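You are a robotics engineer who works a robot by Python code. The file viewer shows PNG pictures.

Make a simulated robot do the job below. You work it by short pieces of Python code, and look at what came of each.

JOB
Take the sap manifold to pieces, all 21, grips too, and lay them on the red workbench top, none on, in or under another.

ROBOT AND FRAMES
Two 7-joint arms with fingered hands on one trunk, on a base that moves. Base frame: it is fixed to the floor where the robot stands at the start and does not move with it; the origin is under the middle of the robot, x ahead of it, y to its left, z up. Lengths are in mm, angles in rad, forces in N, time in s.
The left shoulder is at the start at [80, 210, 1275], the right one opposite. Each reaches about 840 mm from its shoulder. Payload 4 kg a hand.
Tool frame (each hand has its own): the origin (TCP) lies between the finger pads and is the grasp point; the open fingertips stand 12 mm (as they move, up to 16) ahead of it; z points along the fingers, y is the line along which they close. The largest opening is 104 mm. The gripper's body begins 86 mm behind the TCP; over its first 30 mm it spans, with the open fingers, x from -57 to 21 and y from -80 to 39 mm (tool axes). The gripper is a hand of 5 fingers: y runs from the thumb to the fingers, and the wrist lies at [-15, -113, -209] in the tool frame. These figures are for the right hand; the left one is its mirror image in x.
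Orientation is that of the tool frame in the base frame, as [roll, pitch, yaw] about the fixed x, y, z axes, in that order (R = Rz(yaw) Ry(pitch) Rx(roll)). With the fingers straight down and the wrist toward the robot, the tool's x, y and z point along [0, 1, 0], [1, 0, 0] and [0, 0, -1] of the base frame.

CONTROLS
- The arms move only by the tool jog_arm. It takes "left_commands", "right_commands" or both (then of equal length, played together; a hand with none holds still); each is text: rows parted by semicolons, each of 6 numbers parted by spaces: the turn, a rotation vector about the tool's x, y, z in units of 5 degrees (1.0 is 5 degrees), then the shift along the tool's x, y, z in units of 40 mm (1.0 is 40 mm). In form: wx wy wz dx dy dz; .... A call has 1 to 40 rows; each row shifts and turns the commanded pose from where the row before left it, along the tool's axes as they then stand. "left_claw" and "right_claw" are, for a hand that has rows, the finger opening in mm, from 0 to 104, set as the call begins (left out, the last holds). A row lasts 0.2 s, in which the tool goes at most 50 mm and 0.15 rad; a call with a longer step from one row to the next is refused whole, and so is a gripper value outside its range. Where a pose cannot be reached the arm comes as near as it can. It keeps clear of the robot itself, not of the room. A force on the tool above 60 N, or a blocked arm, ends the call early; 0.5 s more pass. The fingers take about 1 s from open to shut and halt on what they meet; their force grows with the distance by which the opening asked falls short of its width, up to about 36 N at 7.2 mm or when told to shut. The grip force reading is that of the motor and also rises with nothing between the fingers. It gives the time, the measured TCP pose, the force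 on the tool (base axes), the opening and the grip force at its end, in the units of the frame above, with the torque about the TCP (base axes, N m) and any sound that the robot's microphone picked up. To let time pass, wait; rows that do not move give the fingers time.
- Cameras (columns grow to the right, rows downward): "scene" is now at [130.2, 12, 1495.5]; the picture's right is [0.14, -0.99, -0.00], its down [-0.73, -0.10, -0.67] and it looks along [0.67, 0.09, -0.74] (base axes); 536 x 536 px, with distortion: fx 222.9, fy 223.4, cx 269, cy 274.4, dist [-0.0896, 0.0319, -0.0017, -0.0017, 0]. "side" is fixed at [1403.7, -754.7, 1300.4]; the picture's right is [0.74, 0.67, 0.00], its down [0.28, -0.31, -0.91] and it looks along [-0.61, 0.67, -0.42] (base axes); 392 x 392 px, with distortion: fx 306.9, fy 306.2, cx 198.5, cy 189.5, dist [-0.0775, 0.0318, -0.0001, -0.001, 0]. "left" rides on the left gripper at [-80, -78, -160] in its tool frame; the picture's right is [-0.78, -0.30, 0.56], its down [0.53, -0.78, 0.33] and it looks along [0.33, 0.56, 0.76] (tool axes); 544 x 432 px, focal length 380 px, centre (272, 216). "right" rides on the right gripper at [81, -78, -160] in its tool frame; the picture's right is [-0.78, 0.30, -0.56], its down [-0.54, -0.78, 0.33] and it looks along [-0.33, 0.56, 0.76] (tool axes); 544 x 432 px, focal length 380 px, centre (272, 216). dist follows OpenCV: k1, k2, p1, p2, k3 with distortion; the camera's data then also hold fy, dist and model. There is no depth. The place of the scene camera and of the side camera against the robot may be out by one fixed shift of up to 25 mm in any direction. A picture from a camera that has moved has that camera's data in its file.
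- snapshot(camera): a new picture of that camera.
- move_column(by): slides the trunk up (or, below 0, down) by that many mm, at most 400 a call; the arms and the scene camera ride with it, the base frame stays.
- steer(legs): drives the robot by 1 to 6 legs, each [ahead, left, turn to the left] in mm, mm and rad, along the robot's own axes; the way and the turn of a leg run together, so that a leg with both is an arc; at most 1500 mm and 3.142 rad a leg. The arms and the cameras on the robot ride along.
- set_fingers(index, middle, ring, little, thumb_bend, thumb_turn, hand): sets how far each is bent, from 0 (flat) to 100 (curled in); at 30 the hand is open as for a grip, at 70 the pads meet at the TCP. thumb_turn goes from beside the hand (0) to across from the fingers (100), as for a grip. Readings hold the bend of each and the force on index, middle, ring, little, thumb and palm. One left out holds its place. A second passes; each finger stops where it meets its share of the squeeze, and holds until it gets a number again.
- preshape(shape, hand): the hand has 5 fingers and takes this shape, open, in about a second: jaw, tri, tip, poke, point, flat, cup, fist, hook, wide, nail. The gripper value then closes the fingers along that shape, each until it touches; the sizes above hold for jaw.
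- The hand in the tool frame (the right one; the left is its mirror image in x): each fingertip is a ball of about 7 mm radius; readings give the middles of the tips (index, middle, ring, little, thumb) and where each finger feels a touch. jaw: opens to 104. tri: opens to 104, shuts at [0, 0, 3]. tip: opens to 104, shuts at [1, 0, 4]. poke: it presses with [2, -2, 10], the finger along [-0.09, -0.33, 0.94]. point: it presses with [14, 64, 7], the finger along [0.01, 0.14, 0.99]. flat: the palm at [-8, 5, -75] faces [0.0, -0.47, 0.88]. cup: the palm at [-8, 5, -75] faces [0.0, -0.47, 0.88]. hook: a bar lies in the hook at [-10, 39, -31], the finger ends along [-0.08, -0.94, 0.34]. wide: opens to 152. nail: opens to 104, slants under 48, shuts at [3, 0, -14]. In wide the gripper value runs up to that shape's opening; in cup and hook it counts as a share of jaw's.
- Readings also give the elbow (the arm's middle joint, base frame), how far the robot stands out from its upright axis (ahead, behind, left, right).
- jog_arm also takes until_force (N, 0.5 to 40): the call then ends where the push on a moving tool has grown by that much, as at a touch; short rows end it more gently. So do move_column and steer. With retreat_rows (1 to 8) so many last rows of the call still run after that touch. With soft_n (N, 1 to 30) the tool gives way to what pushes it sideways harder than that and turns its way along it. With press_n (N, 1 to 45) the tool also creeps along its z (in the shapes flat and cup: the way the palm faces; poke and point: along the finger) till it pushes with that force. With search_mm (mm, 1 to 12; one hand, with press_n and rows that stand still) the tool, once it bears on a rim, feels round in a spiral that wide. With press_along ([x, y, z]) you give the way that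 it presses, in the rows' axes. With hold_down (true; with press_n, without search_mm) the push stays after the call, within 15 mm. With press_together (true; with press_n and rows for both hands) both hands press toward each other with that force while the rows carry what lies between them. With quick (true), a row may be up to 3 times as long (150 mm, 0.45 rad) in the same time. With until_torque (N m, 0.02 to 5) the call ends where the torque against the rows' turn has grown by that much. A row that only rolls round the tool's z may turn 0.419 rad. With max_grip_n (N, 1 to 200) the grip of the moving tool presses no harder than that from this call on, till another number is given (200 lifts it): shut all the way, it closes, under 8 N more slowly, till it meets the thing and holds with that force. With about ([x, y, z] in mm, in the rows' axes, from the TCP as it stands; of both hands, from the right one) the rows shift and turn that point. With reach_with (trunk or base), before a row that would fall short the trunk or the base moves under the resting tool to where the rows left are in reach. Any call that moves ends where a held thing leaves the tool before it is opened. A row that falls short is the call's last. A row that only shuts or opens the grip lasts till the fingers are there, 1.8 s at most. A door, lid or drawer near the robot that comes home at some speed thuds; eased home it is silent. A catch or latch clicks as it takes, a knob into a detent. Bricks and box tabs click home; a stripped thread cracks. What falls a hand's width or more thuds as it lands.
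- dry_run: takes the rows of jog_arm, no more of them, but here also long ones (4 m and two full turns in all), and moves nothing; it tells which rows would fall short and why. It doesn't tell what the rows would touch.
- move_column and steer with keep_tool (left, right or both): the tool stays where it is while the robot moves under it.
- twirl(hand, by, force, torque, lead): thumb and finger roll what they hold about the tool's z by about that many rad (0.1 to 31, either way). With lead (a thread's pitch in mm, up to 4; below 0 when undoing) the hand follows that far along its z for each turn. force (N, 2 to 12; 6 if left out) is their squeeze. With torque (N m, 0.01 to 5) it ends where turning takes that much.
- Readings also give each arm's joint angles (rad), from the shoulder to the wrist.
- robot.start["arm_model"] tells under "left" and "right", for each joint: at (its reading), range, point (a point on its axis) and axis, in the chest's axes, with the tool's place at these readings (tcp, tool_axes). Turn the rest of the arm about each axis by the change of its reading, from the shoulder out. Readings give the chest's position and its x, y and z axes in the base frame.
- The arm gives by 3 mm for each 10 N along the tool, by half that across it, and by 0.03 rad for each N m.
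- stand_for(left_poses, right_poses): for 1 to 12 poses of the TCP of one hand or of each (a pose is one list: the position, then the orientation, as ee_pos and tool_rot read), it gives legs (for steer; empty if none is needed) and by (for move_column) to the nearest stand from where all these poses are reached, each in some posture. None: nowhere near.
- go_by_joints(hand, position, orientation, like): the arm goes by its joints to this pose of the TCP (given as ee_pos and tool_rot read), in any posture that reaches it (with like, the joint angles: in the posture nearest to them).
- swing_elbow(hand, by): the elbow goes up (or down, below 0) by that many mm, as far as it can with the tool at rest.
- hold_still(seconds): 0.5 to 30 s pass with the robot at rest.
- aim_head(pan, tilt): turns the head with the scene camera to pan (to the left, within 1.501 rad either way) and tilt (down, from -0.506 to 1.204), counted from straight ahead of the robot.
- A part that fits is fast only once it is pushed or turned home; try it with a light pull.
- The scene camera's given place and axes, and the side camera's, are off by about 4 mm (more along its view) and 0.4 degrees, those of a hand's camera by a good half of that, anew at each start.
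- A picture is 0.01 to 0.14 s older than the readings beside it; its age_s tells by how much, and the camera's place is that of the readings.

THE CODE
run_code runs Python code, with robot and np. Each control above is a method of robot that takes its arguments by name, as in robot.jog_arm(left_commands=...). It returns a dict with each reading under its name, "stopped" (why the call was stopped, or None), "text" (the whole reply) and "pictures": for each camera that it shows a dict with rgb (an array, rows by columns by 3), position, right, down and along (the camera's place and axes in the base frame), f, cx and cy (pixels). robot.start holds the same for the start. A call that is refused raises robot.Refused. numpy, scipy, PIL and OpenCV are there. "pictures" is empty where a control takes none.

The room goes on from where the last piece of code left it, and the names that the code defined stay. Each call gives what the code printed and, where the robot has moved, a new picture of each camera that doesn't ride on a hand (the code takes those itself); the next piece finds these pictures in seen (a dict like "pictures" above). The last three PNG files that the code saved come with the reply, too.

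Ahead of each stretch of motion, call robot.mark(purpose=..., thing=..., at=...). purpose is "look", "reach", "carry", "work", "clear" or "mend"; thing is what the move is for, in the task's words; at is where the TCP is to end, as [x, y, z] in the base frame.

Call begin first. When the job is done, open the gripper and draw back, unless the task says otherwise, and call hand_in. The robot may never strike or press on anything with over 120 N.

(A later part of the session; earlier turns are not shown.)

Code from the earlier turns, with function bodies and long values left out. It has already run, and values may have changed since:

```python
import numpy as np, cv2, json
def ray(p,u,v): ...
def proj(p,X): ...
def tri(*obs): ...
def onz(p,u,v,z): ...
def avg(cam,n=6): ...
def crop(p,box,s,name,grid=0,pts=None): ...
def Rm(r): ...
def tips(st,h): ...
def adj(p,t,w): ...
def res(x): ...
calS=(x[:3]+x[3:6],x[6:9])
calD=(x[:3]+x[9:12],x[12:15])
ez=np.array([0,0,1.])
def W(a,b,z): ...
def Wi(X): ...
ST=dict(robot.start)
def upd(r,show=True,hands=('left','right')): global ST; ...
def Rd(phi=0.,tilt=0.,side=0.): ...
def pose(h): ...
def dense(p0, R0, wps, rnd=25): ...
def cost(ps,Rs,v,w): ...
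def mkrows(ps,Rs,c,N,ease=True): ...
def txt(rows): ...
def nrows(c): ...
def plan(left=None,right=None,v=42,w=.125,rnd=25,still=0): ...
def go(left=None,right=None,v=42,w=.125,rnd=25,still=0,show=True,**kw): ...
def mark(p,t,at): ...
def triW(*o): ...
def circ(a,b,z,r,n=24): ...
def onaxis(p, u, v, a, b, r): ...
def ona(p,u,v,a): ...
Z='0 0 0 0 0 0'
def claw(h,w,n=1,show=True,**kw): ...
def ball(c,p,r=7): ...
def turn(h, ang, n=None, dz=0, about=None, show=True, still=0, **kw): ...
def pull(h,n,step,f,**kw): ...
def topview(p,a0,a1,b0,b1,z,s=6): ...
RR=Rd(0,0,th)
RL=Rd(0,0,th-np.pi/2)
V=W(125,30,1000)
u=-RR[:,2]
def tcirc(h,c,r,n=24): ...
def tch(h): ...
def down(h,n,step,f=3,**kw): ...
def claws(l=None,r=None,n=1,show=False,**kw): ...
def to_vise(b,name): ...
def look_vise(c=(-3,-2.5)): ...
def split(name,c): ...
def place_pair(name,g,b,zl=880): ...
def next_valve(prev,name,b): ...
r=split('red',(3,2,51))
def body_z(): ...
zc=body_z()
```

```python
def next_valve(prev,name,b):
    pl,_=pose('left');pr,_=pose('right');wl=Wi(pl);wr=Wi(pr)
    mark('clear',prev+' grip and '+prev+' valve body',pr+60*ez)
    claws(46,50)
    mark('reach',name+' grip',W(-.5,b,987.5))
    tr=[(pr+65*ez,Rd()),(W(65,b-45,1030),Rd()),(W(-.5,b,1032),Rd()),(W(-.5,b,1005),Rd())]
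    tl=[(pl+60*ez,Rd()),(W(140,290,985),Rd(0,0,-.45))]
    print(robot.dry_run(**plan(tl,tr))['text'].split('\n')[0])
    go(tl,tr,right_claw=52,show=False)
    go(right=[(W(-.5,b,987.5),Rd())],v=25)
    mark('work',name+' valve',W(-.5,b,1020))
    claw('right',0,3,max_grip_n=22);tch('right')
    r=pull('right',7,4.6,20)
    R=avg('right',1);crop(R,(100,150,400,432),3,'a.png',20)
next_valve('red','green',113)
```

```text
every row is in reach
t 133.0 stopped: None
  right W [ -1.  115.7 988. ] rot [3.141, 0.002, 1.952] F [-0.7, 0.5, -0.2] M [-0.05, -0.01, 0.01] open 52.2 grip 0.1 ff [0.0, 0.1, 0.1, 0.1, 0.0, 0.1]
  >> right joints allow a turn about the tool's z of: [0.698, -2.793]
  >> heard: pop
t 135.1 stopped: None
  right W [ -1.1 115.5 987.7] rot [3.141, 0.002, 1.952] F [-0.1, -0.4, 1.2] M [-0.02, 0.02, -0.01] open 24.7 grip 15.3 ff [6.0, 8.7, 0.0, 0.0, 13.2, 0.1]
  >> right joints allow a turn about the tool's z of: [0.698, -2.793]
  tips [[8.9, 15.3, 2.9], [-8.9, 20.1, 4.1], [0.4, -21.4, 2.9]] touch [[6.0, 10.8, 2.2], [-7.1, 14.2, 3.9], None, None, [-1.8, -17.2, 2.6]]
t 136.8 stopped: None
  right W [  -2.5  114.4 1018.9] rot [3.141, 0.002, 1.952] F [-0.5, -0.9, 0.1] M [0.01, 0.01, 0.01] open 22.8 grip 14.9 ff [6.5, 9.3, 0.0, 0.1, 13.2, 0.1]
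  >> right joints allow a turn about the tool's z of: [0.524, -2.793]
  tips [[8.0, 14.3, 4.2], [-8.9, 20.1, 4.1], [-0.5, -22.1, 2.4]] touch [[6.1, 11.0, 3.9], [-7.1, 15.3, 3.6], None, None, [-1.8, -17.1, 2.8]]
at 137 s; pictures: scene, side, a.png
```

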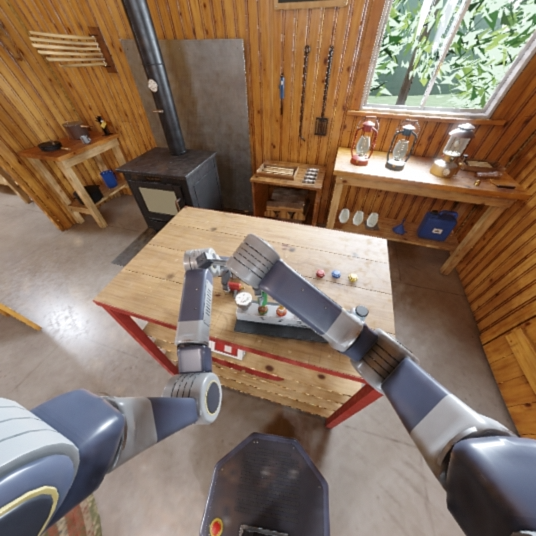

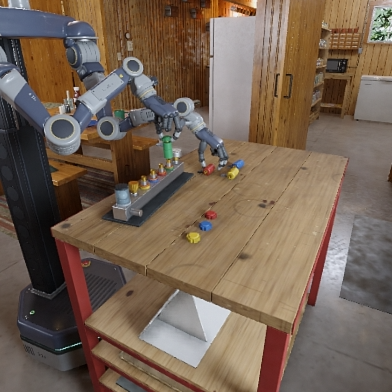

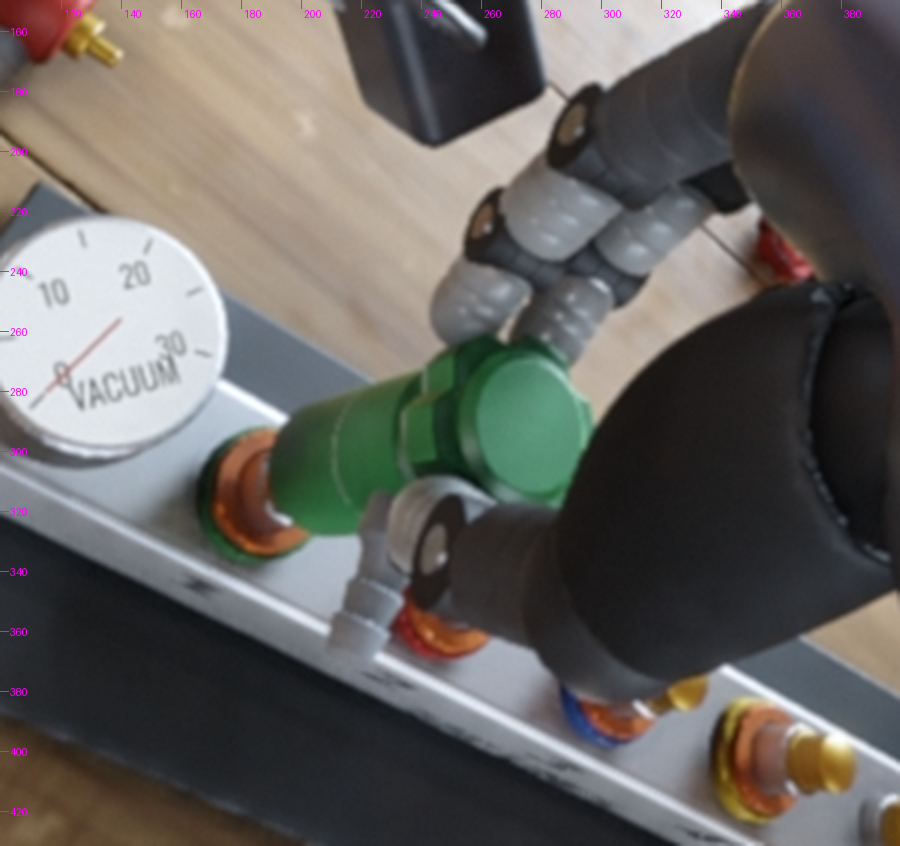

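```python
print(ST['text'])
L=avg('left',2);crop(L,(0,0,544,432),2,'a.png',20)
D8=adj(avg('side',3),*calD)
crop(D8,(95,90,260,250),7,'b.png',10)
```

```text
time_s: 136.8
left_ee_pos: [719.5, 65.4, 886.9]
left_tool_rot: [3.141, -0.002, 1.953]
left_contact_force: [1.1, -0.2, 0.1]
left_moment: [0.0, -0.02, -0.01]
left_opening: 46.9
left_grip_force: 0.1
left_shape: tri
left_bend: [52.0, 52.0, 95.0, 96.0, 51.0, 100.0]
left_finger forces: [0.0, 0.0, 0.0, 0.0, 0.0, 0.1]
left_fingertips: [[-9.6, 29.6, 3.8], [8.7, 29.8, 4.0], [25.5, -6.8, -55.2], [35.8, -8.2, -62.0], [0.1, -32.3, 3.0]]
left_joint angles: [-0.267, 0.541, 0.457, 1.319, -0.117, -1.168, -0.194]
left_elbow: [365.2, -121.2, 1010.0]
right_ee_pos: [664.1, -99.7, 1018.9]
right_tool_rot: [3.141, 0.002, 1.952]
right_contact_force: [-0.5, -0.9, 0.1]
right_moment: [0.01, 0.01, 0.01]
right_opening: 22.8
right_grip_force: 14.9
right_shape: tri
right_bend: [65.0, 61.0, 100.0, 100.0, 59.0, 100.0]
right_finger forces: [6.5, 9.3, 0.0, 0.1, 13.2, 0.1]
right_fingertips: [[8.0, 14.3, 4.2], [-8.9, 20.1, 4.1], [-25.2, -3.4, -66.3], [-36.4, -4.5, -71.6], [-0.5, -22.1, 2.4]]
right_touch: [[6.1, 11.0, 3.9], [-7.1, 15.3, 3.6], -, -, [-1.8, -17.1, 2.8]]
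right_joint angles: [-0.173, 0.897, -0.88, 1.515, 0.131, -1.758, 1.009]
right_elbow: [581.8, -415.2, 1078.6]
right joints allow a turn about the tool's z of: [0.524, -2.793]
trunk travel left (down, up): [-650.0, 190.0]
robot x, y, heading: [227.4, -353.8, 0.381]
stands out: [675.0, 270.0, 290.0, 284.0]
chest position: [232.9, -352.1, 1274.4]
chest axes: [[0.93, 0.3677, -0.0029], [-0.3677, 0.93, -0.0006], [0.0025, 0.0016, 1.0]]
head pan, tilt: [0.14, 0.831]
at 137 s; pictures: a.png, b.png
```

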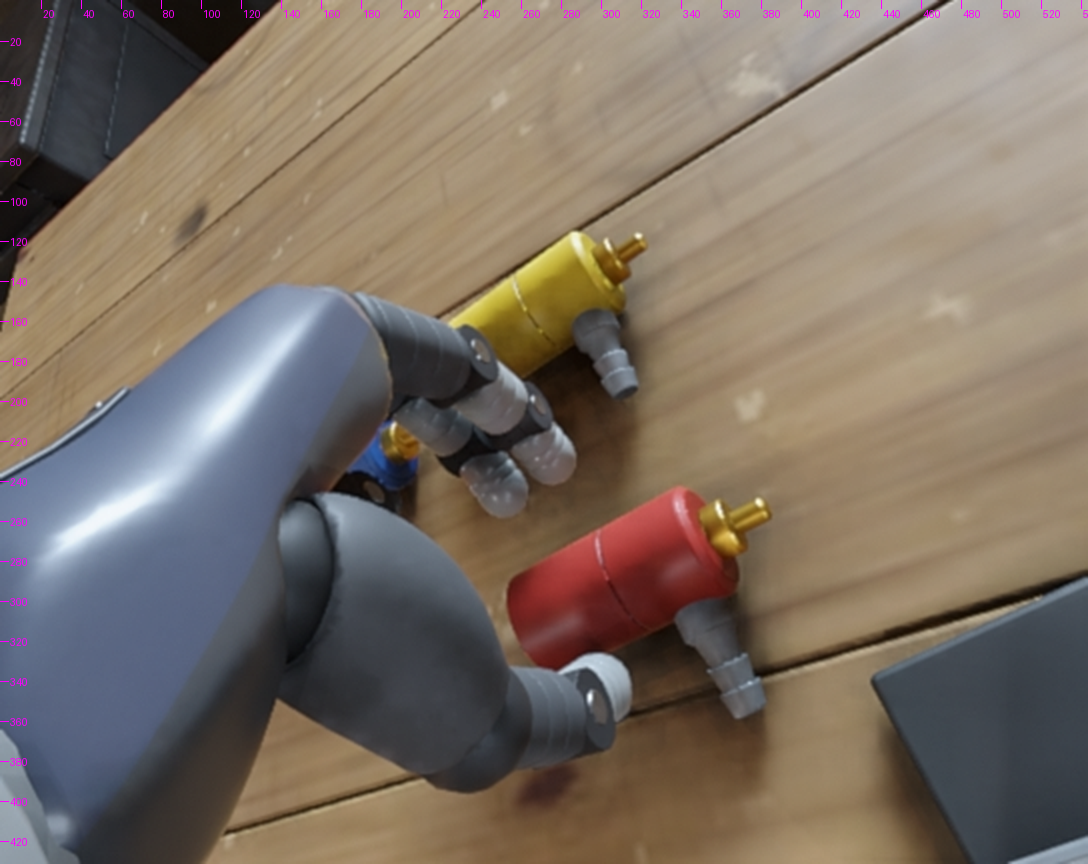

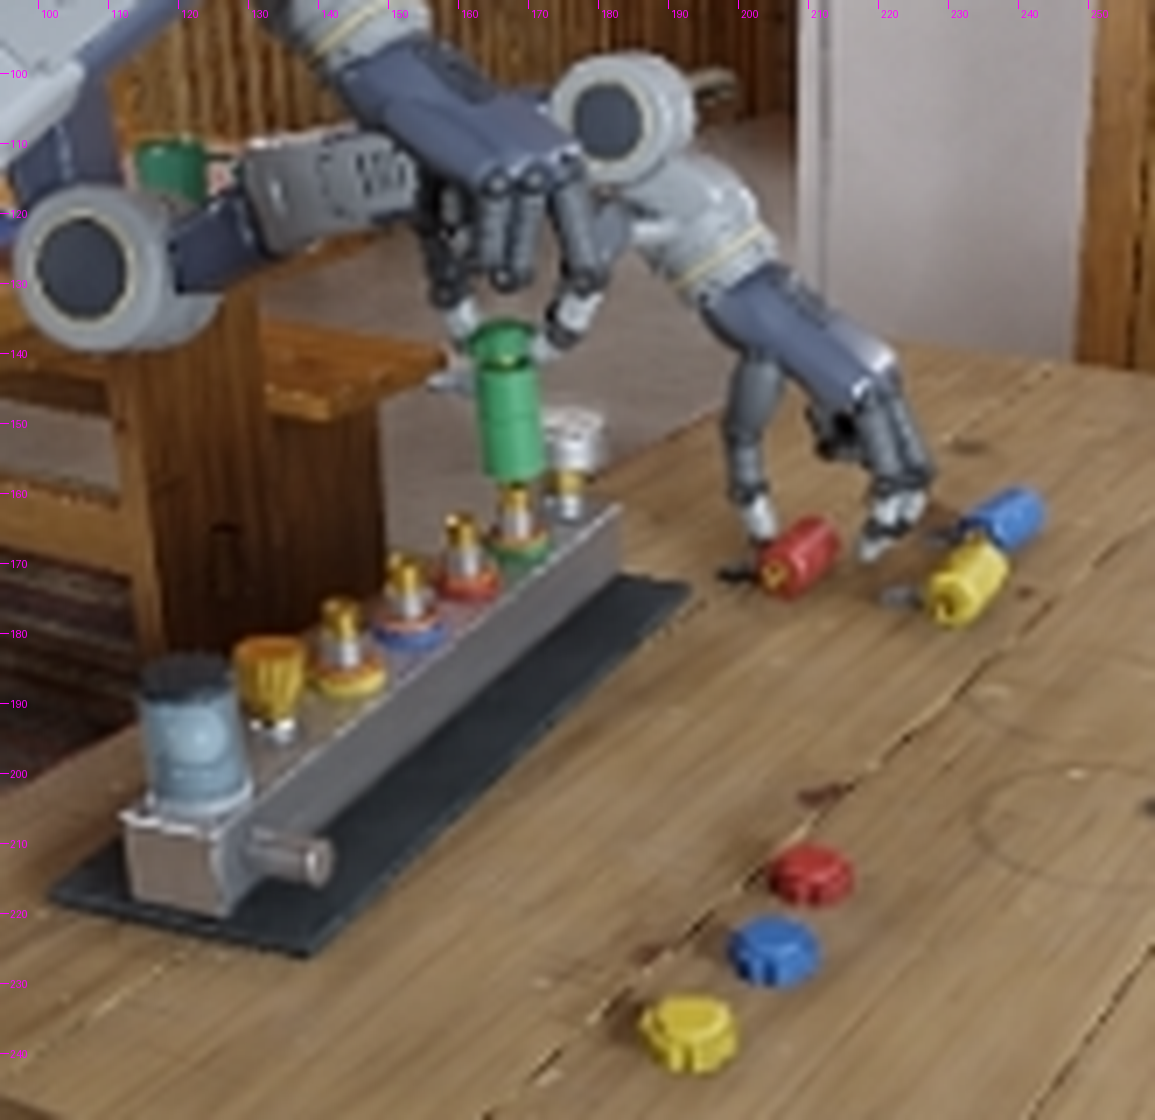

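```python
LOG=[]
def plan(left=None,right=None,v=42,w=.125,rnd=25,still=0,sync=False):
    D={h:dense(*pose(h),wp,rnd) for h,wp in(('left',left),('right',right)) if wp is not None}
    C={h:cost(*D[h],v,w) for h in D}
    if sync:
        c=np.concatenate([[0],np.cumsum(np.maximum(np.diff(C['left']),np.diff(C['right'])))]);C={h:c for h in D}
    N=max(nrows(c) for c in C.values())
    return {h+'_commands':txt(mkrows(*D[h],C[h],N)+[np.zeros(6)]*still) for h in D}
class Halt(Exception): pass
def go(left=None,right=None,v=42,w=.125,rnd=25,still=0,show=True,sync=False,ok=False,**kw):
    a=plan(left,right,v,w,rnd,still,sync)
    r=robot.jog_arm(**a,**kw);LOG.append(r['text'])
    hs=[h for h,x in(('left',left),('right',right)) if x is not None]
    upd(r,show or r['stopped'] is not None or 'heard' in r['text'],hs)
    if not ok:
        if r['stopped'] is not None: raise Halt(r['stopped'])
        for h,x in(('left',left),('right',right)):
            if x is not None and np.linalg.norm(pose(h)[0]-x[-1][0])>9: raise Halt('off target '+h+str(Wi(pose(h)[0])))
    return r
mark('carry','green valve',V+52*u)
tr=[(W(0,112,1042),Rd()),(W(30,50,1048),Rd(0,0,.1)),(W(90,10,1045),Rd(0,0,.45)),(V+52*u,RR)]
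tl=[(W(113,250,903),Rd()),(W(115,258,955),Rd()),(W(125,150,1065),Rd(0,0,-.6)),(V-50*RL[:,2],RL)]
print(robot.dry_run(**plan(tl,tr,sync=True))['text'].split('\n')[0])
r=go(tl,tr,sync=True,left_claw=56)
Lv,Rv=look_vise((-1,0))
```

```text
every row is in reach
t 139.5 stopped: None
  left W [ 125.1   62.1 1035.8] rot [3.138, 0.782, 1.948] F [0.5, 0.8, 0.4] M [-0.03, 0.01, 0.02] open 54.6 grip 0.0 ff [0.1, 0.0, 0.1, 0.1, 0.0, 0.0]
  right W [ 127.2   -6.5 1036.8] rot [-3.14, -0.786, 1.943] F [0.4, 0.1, 0.2] M [-0.01, 0.03, -0.02] open 22.5 grip 15.7 ff [5.5, 9.5, 0.0, 0.0, 13.1, 0.1]
  >> left joints allow a turn about the tool's z of: [1.571, -2.094]
  >> right joints allow a turn about the tool's z of: [2.094, -1.571]
  tips [[9.3, 13.2, 3.1], [-8.9, 20.1, 4.1], [-0.5, -22.1, 2.4]] touch [[5.9, 10.8, 3.9], [-7.2, 15.1, 3.5], None, None, [-2.3, -17.4, 3.2]]
at 140 s; pictures: scene, side, a.png, b.png
```

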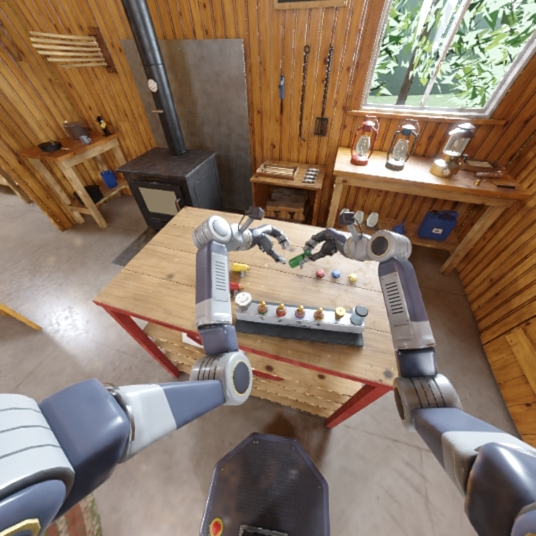

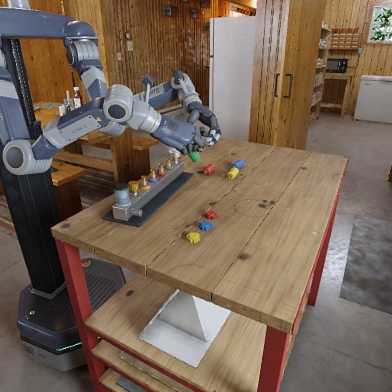

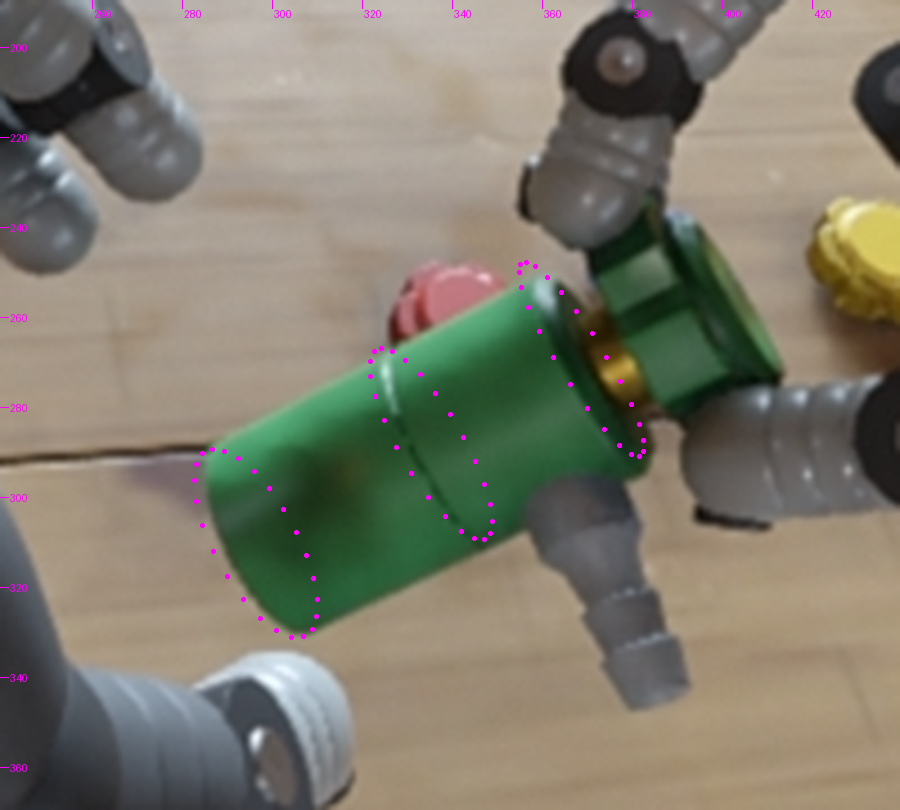

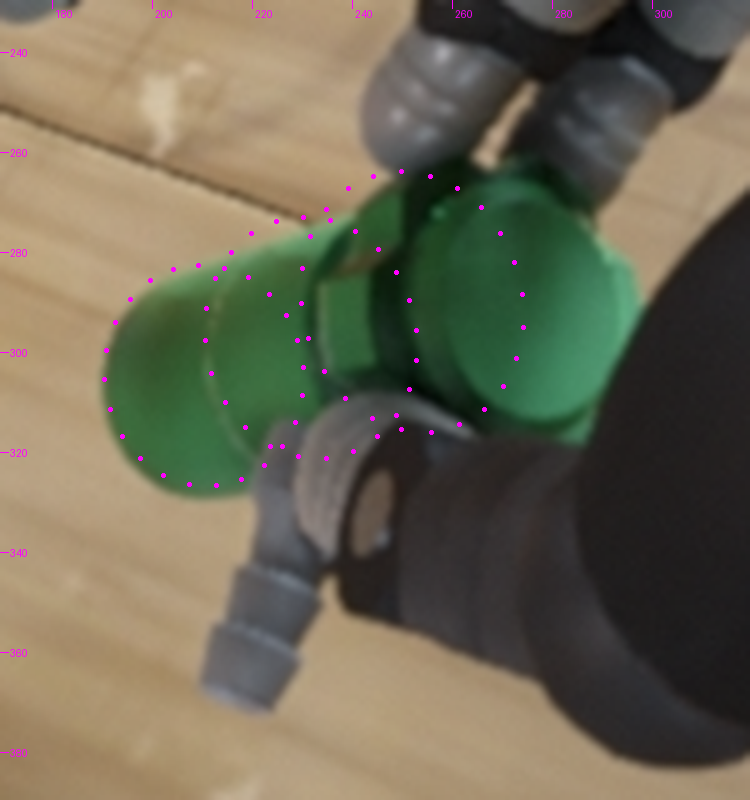

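```python
S=adj(avg('scene',3),*calS)
print('grips',[Wi(onz(S,*uv,872)) for uv in [(320,273),(336,275),(353,277.5)]], Wi(onz(Lv,340,255,876)))
r=split('green',(1.5,1,49.5))
zc=body_z()
if 'pop' in r['text'] and r['stopped'] is None and ST['left_opening']>8 and ST['right_opening']>15:
    place_pair('green',(208,-8),(110,345),zl=861.5+max(zc+14,12)-1)
```

```text
grips [array([207.9, -72.1, 872. ]), array([ 205.2, -131. ,  872. ]), array([ 200.5, -193. ,  872. ])] [217.8 -68.7 876. ]
t 142.8 stopped: None
  left W [ 127.1   31.2 1002.9] rot [-3.139, 0.789, 1.959] F [-0.6, -0.9, 0.5] M [-0.01, 0.0, -0.05] open 17.8 grip 28.1 ff [11.3, 11.5, 0.1, 0.1, 23.5, 0.1]
  >> left joints allow a turn about the tool's z of: [1.571, -1.92]
  tips [[-8.3, 15.0, 3.4], [8.0, 15.1, 3.4], [0.2, -18.6, 1.8]] touch [[-9.0, 10.5, 5.0], [9.1, 10.5, 5.0], None, None, [0.0, -15.6, 4.3]]
t 145.0 stopped: None
  right W [ 125.3  -26.7 1055.7] rot [-3.14, -0.784, 1.944] F [-0.4, -0.7, 0.1] M [0.02, -0.01, 0.02] open 21.0 grip 15.4 ff [5.9, 10.0, 0.0, 0.0, 13.9, 0.1]
  >> right joints allow a turn about the tool's z of: [2.094, -1.571]
  >> heard: pop
  tips [[8.6, 13.8, 4.3], [-10.3, 18.5, 4.6], [-0.5, -22.1, 2.4]] touch [[5.4, 10.0, 4.0], [-8.3, 15.8, 4.0], None, None, [-1.0, -17.1, 3.0]]
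  tips [[-7.6, 14.3, 4.1], [8.0, 15.1, 3.4], [0.2, -18.6, 1.8]] touch [[-8.4, 9.8, 4.9], [8.7, 10.6, 4.9], None, None, [0.2, -14.8, 3.7]]
  body centre z [ 7.4  9.3 10. ]
t 149.8 stopped: stopped in row 3 (right hand): the force on the tool changed by as much as was asked; the commanded pose now lies on the row's line, as far along as the tool got
  left W [113.8 346.2 884.2] rot [3.14, 0.002, 1.947] F [-0.6, 1.4, 2.4] M [0.06, -0.02, 0.01] open 15.9 grip 27.6 ff [11.5, 12.4, 0.1, 0.0, 23.3, 0.0]
  right W [209.4  -6.4 871.4] rot [3.141, -0.001, 1.96] F [0.9, 0.1, 0.5] M [-0.02, 0.0, 0.02] open 20.9 grip 20.8 ff [7.1, 12.9, 0.1, 0.0, 18.0, 0.1]
  >> left joints allow a turn about the tool's z of: [1.396, -1.92]
  >> right joints allow a turn about the tool's z of: [0.524, -0.698]
  >> stopped in row 3 (right hand): the force on the tool changed by as much as was asked; the commanded pose now lies on the row's line, as far along as the tool got
  tips [[-10.2, 13.4, 4.2], [7.0, 14.6, 4.3], [-0.9, -19.8, 2.0]] touch [[-8.8, 10.1, 4.4], [7.2, 10.9, 6.0], None, None, [-0.9, -15.5, 4.1]]
  tips [[8.1, 13.5, 4.2], [-10.3, 18.5, 4.6], [-1.0, -20.9, 3.2]] touch [[4.6, 10.5, 4.5], [-8.9, 15.3, 4.1], None, None, [-1.6, -16.2, 3.0]]
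at 150 s; pictures: scene, side, a.png
```

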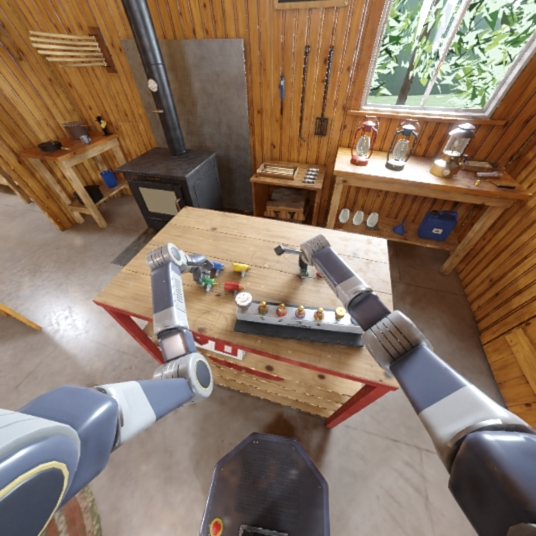

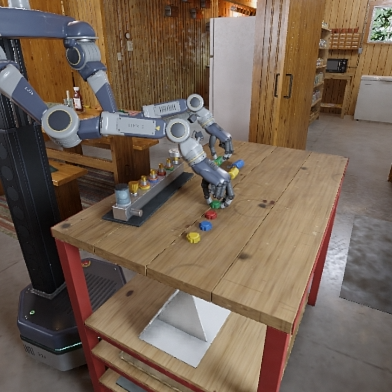

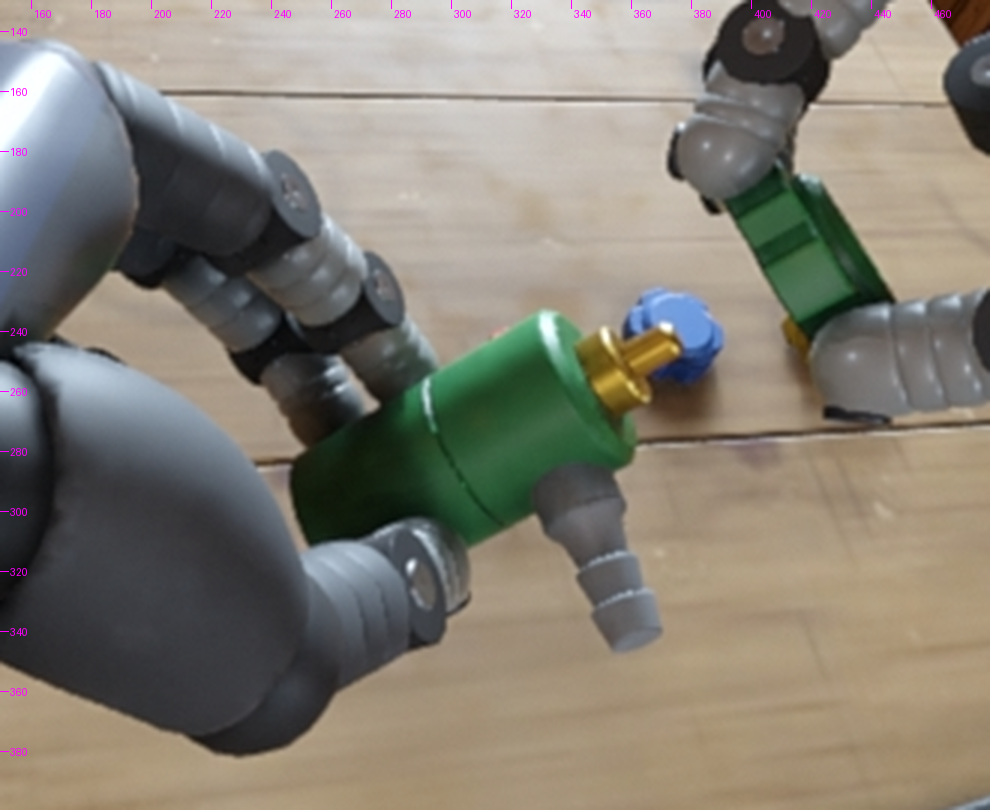

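```python
def claws(l=None,r=None,n=2,show=False,**kw):
    a={}
    if l is not None: a.update(left_commands='; '.join([Z]*n),left_claw=l)
    if r is not None: a.update(right_commands='; '.join([Z]*n),right_claw=r)
    q=robot.jog_arm(**a,**kw);LOG.append(q['text'])
    return upd(q,show or q['stopped'] is not None or 'heard' in q['text'])
pl,_=pose('left');pr,_=pose('right')
mark('clear','green grip and green valve body',pr+60*ez)
claws(48,50)
mark('reach','gauge and brass insert 4',W(0,-56,985))
tr=[(pr+65*ez,Rd()),(W(70,-45,995),Rd()),(W(-1,-56,995),Rd())]
tl=[(pl+60*ez,Rd()),(W(50,240,1000),Rd(-.25)),(W(1,168,1000),Rd(-.5))]
r=go(tl,tr,left_claw=66)
r=upd(robot.preshape(shape='tip',hand='right'),0)
L20=avg('left',3);R20=avg('right',3);D20=adj(avg('side',4),*calD)
crop(R20,(0,150,300,400),4.3,'a.png',20)
crop(L20,(244,80,544,400),3.8,'b.png',20)
crop(D20,(105,140,195,215),13,'c.png',10)
```

```text
t 155.0 stopped: None
  left W [   2.3  166.7 1000.8] rot [-3.136, 0.001, 1.458] F [0.0, 0.3, 0.0] M [0.03, -0.02, -0.05] open 64.3 grip 0.2 ff [0.0, 0.0, 0.0, 0.1, 0.0, 0.0]
  right W [ -3.5 -56.8 994.2] rot [3.14, -0.001, 1.951] F [-1.2, -0.2, -1.0] M [0.01, -0.03, 0.0] open 50.3 grip 0.1 ff [0.0, 0.1, 0.1, 0.0, 0.0, 0.0]
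  >> left joints allow a turn about the tool's z of: [3.142, -3.665]
  >> right joints allow a turn about the tool's z of: [0.698, -3.665]
at 159 s; pictures: scene, side, a.png, b.png, c.png
```

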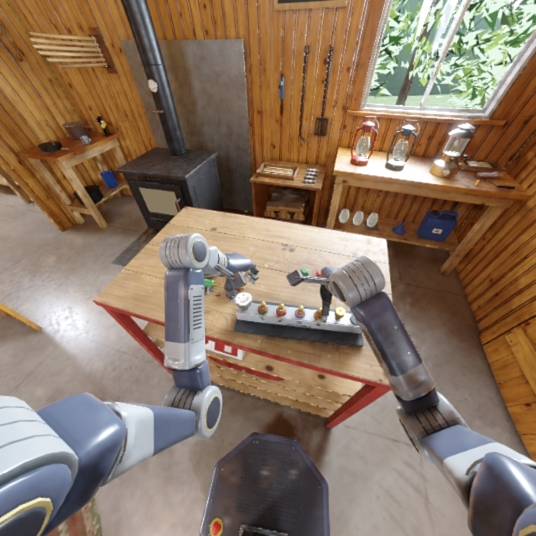

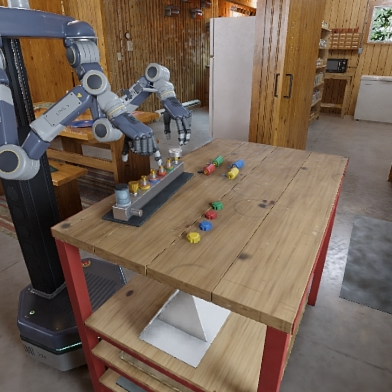

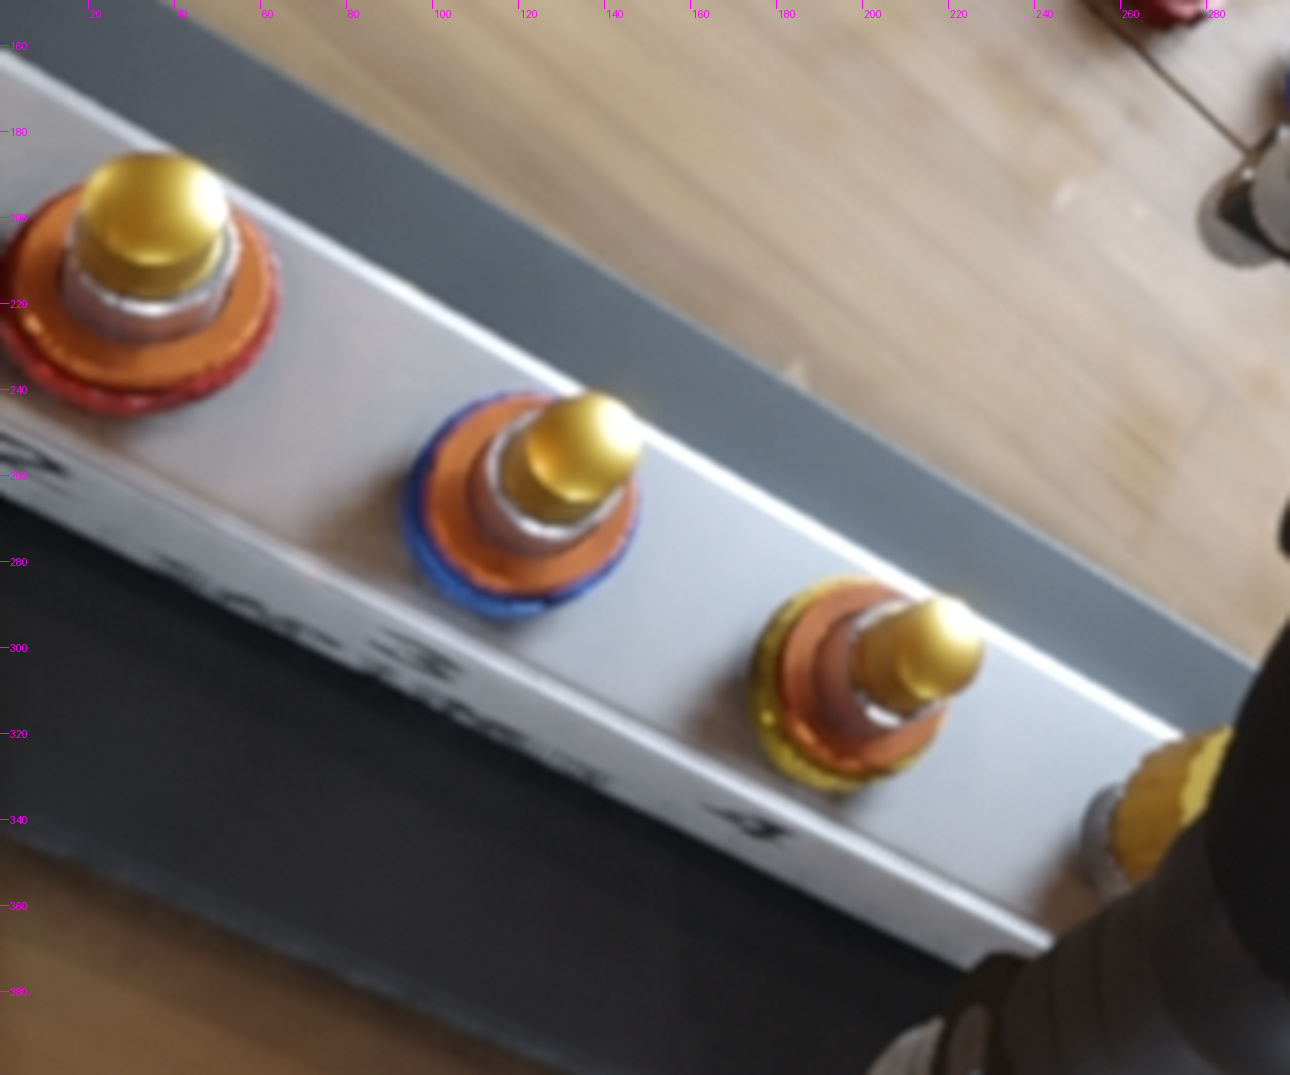

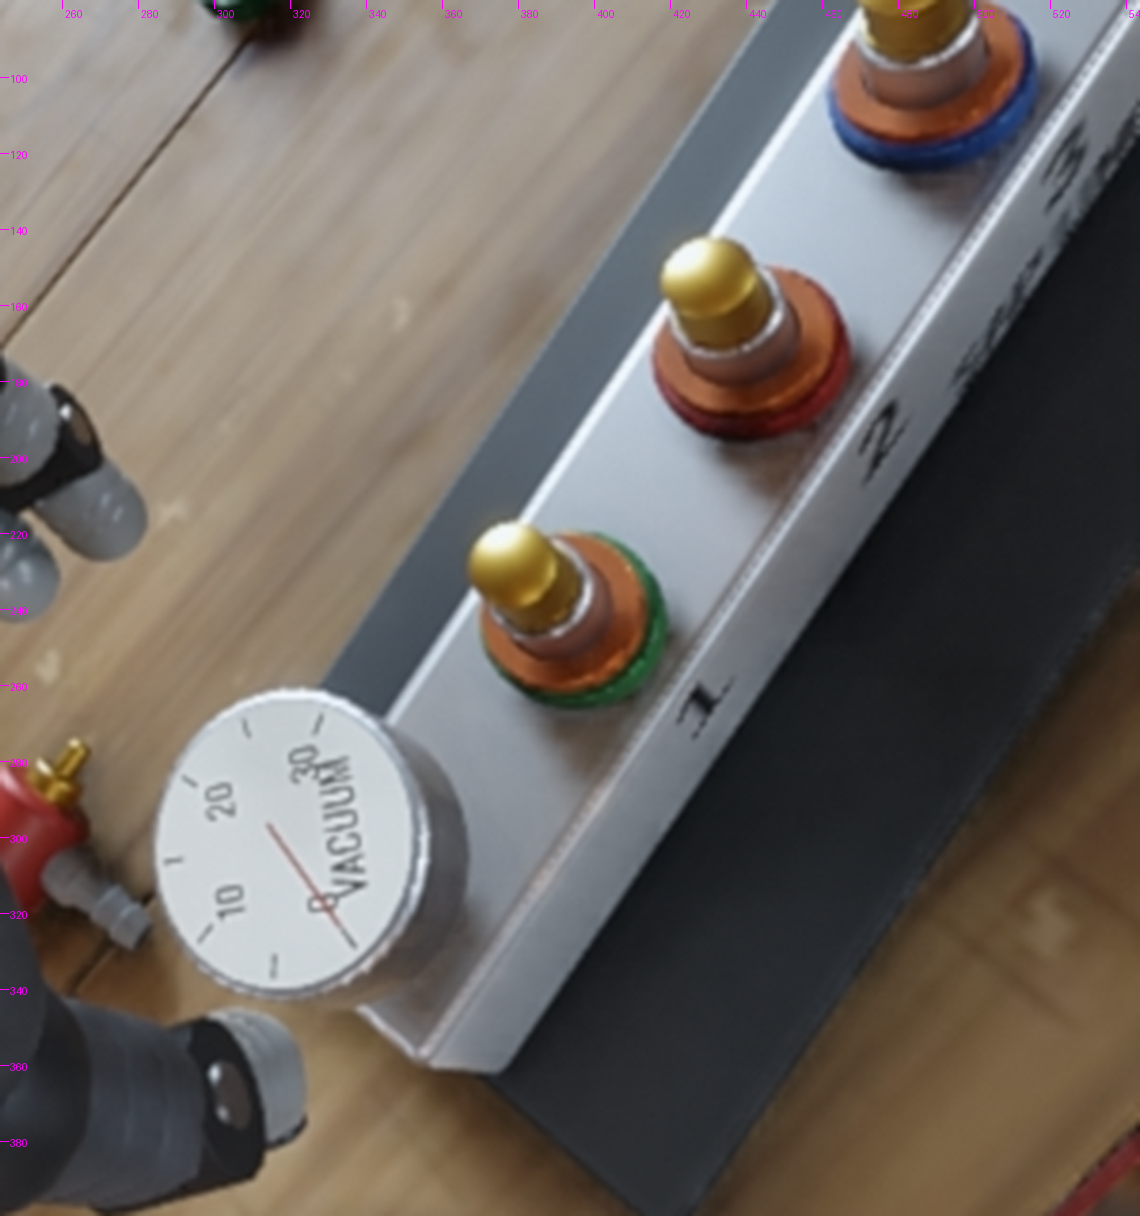

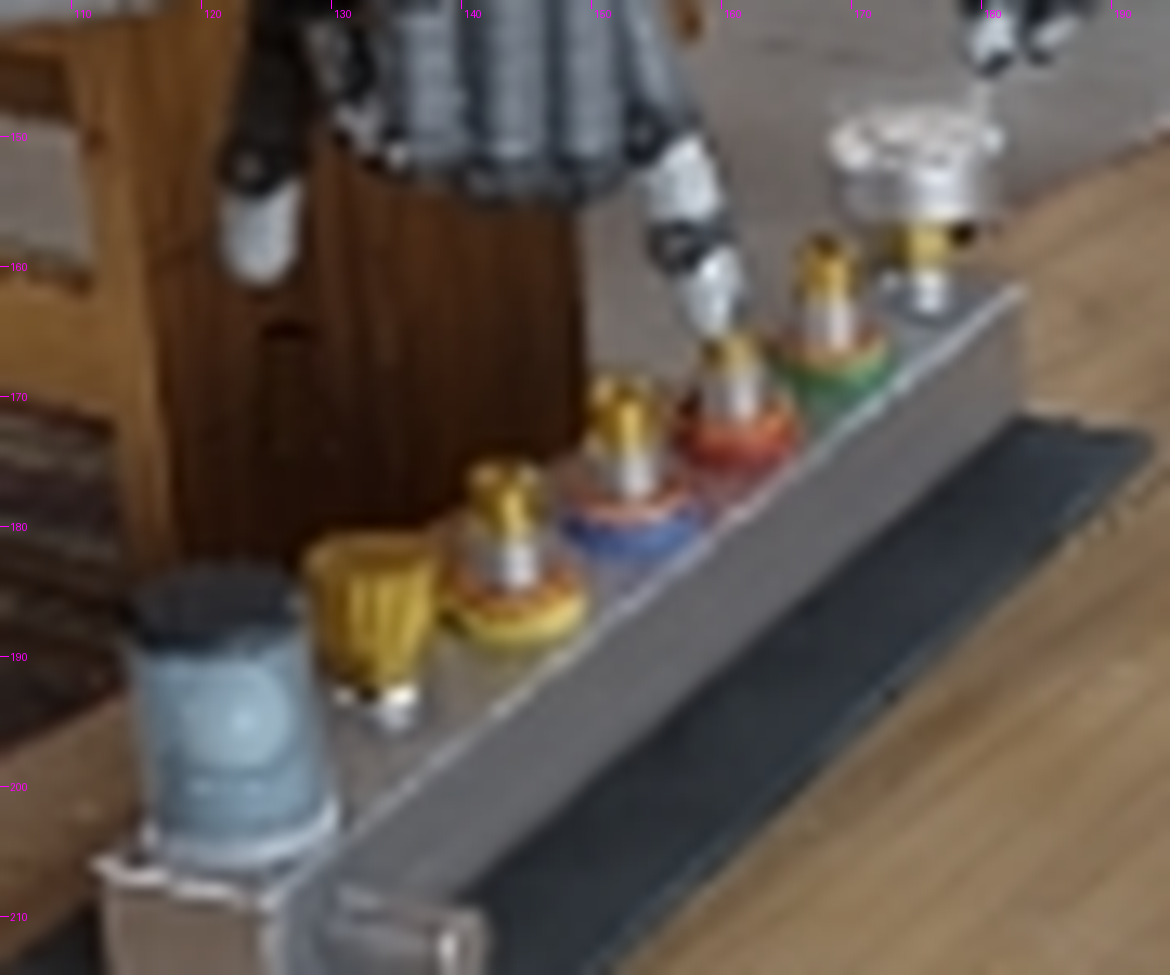

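```python
print('red dome',triW((R20,36,198),(L20,430,152.5)))
print('blue dome',triW((R20,135.5,254),(D20,152.4,170)),'yel',triW((R20,216,300.5),(D20,143.5,177)))
print('green',triW((L20,378,228),(D20,168,159.5)))
print('red ring',triW((R20,31,215),(L20,440.5,169.5)))
def port(a,b): return np.vstack([circ(a,b,939,6.5,12),circ(a,b,927,9,16),circ(a,b,915,14.5,32),circ(a,b,906,16,32)])
pts=np.vstack([port(-1.5,b) for b in(112,56,0,-56)])
crop(R20,(0,170,240,350),5.3,'a.png',20,pts)
crop(L20,(350,80,530,280),5.5,'b.png',20,pts)
crop(D20,(125,150,185,200),18,'c.png',10,pts)
```

```text
red dome (array([ -2. ,  56. , 947.2]), [1.2, 1.2])
blue dome (array([ -1.4,  -0.5, 941.8]), [0.0, 0.0]) yel (array([ -1.4, -56.3, 939.9]), [0.1, 0.1])
green (array([  1.7, 109.1, 941.4]), [1.9, 1.9])
red ring (array([ -3.4,  56.1, 924.6]), [1.0, 1.0])
at 159 s; pictures: a.png, b.png, c.png
```

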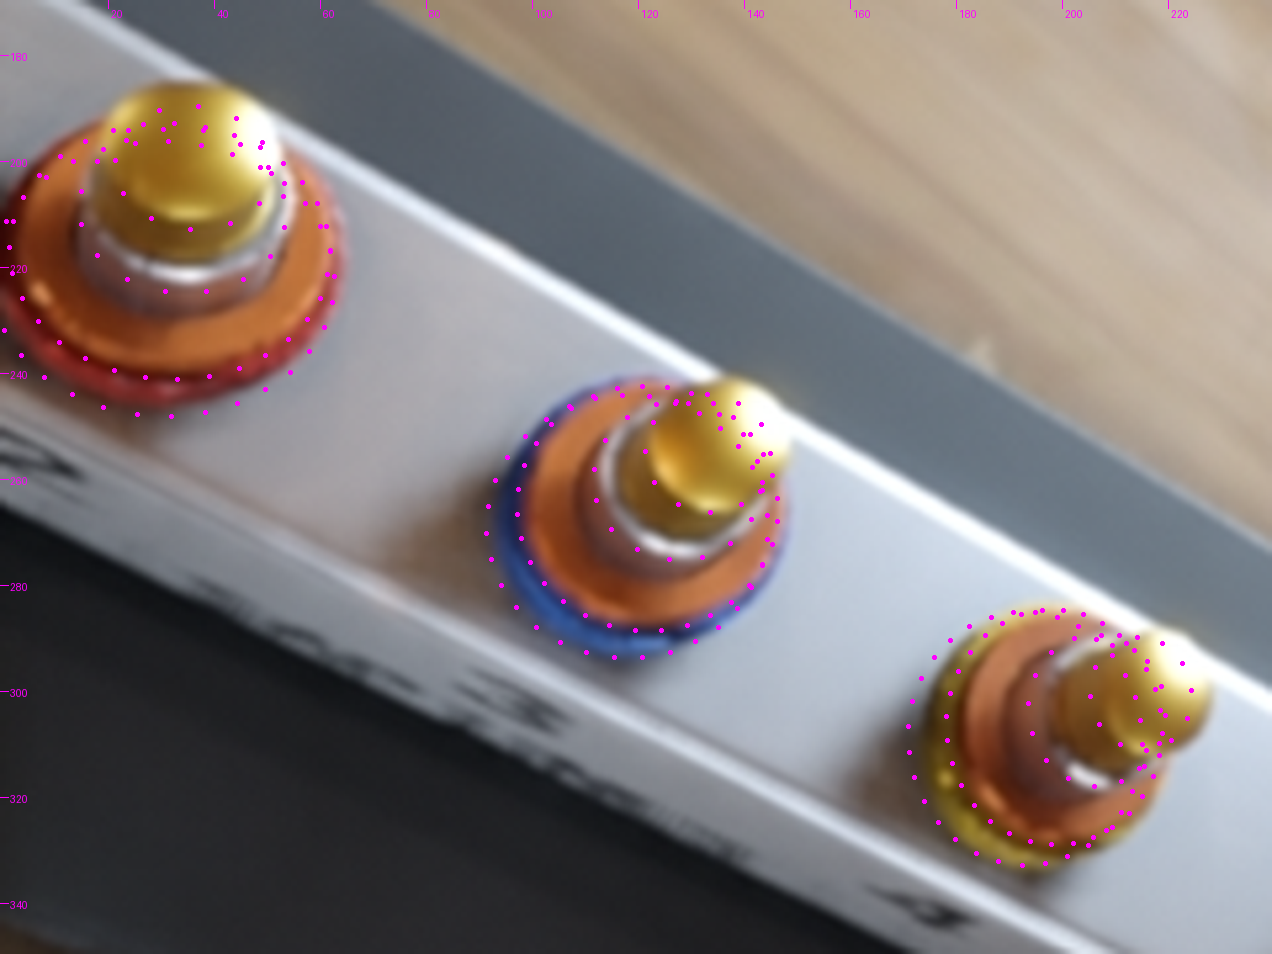

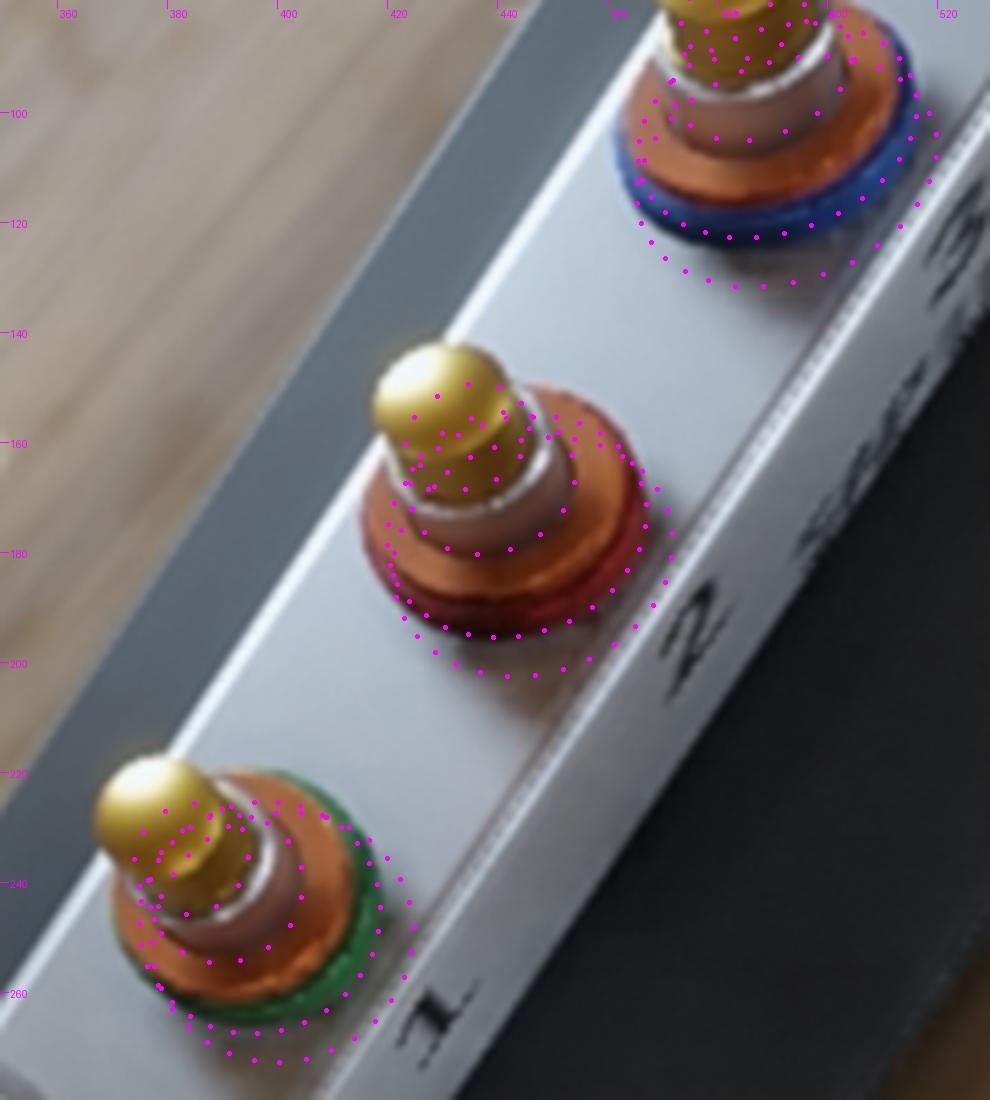

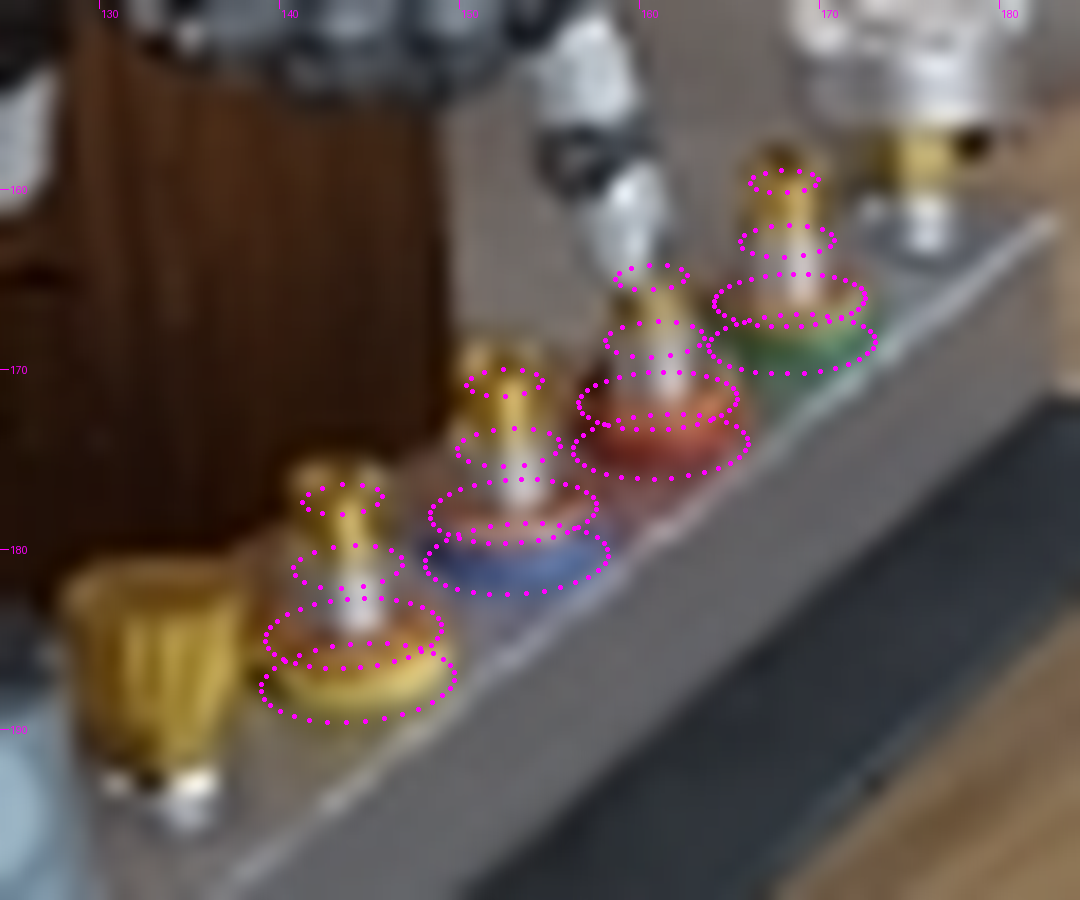

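```python
mark('reach','brass insert 4',W(-.5,-56.8,939))
r=go(right=[(W(-.5,-56.8,939),Rd())],right_claw=34,v=14)
mark('work','brass insert 4',W(-.5,-56.8,975))
r=claw('right',0,3,max_grip_n=12);tch('right')
r=pull('right',8,4.6,10)
R21=avg('right',2);D21=adj(avg('side',4),*calD)
crop(R21,(130,200,350,400),4.5,'a.png',20)
crop(D21,(105,140,195,215),13,'c.png',10)
```

```text
t 160.5 stopped: None
  right W [  1.  -54.7 940.1] rot [-3.14, 0.004, 1.951] F [0.6, 0.5, -1.3] M [0.01, -0.03, 0.0] open 34.8 grip 0.1 ff [0.0, 0.0, 0.0, 0.0, 0.0, 0.0]
  >> right joints allow a turn about the tool's z of: [1.047, -3.665]
t 162.6 stopped: None
  right W [  1.  -54.6 940.4] rot [-3.14, 0.004, 1.953] F [0.4, 0.2, 0.1] M [-0.03, 0.03, 0.02] open 6.4 grip 7.5 ff [6.9, 0.0, 0.0, 0.0, 7.0, 0.0]
  >> right joints allow a turn about the tool's z of: [1.047, -3.665]
  tips [[1.2, 7.5, 3.5], [-8.0, -2.9, -55.7], [-0.5, -16.7, 3.2]] touch [[-0.6, 3.3, 5.1], None, None, None, [-2.2, -11.3, 3.6]]
t 164.5 stopped: None
  right W [  2.  -56.4 977.6] rot [3.142, 0.004, 1.951] F [0.6, -0.4, 0.6] M [-0.01, -0.02, 0.0] open 5.7 grip 11.6 ff [11.0, 0.0, 0.0, 0.1, 10.9, 0.0]
  >> right joints allow a turn about the tool's z of: [0.698, -3.665]
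  tips [[1.4, 7.6, 4.1], [-9.1, -2.0, -58.9], [-1.0, -15.7, 3.2]] touch [[-0.1, 2.7, 5.1], None, None, None, [-1.1, -11.5, 3.0]]
at 165 s; pictures: scene, side, a.png, c.png
```

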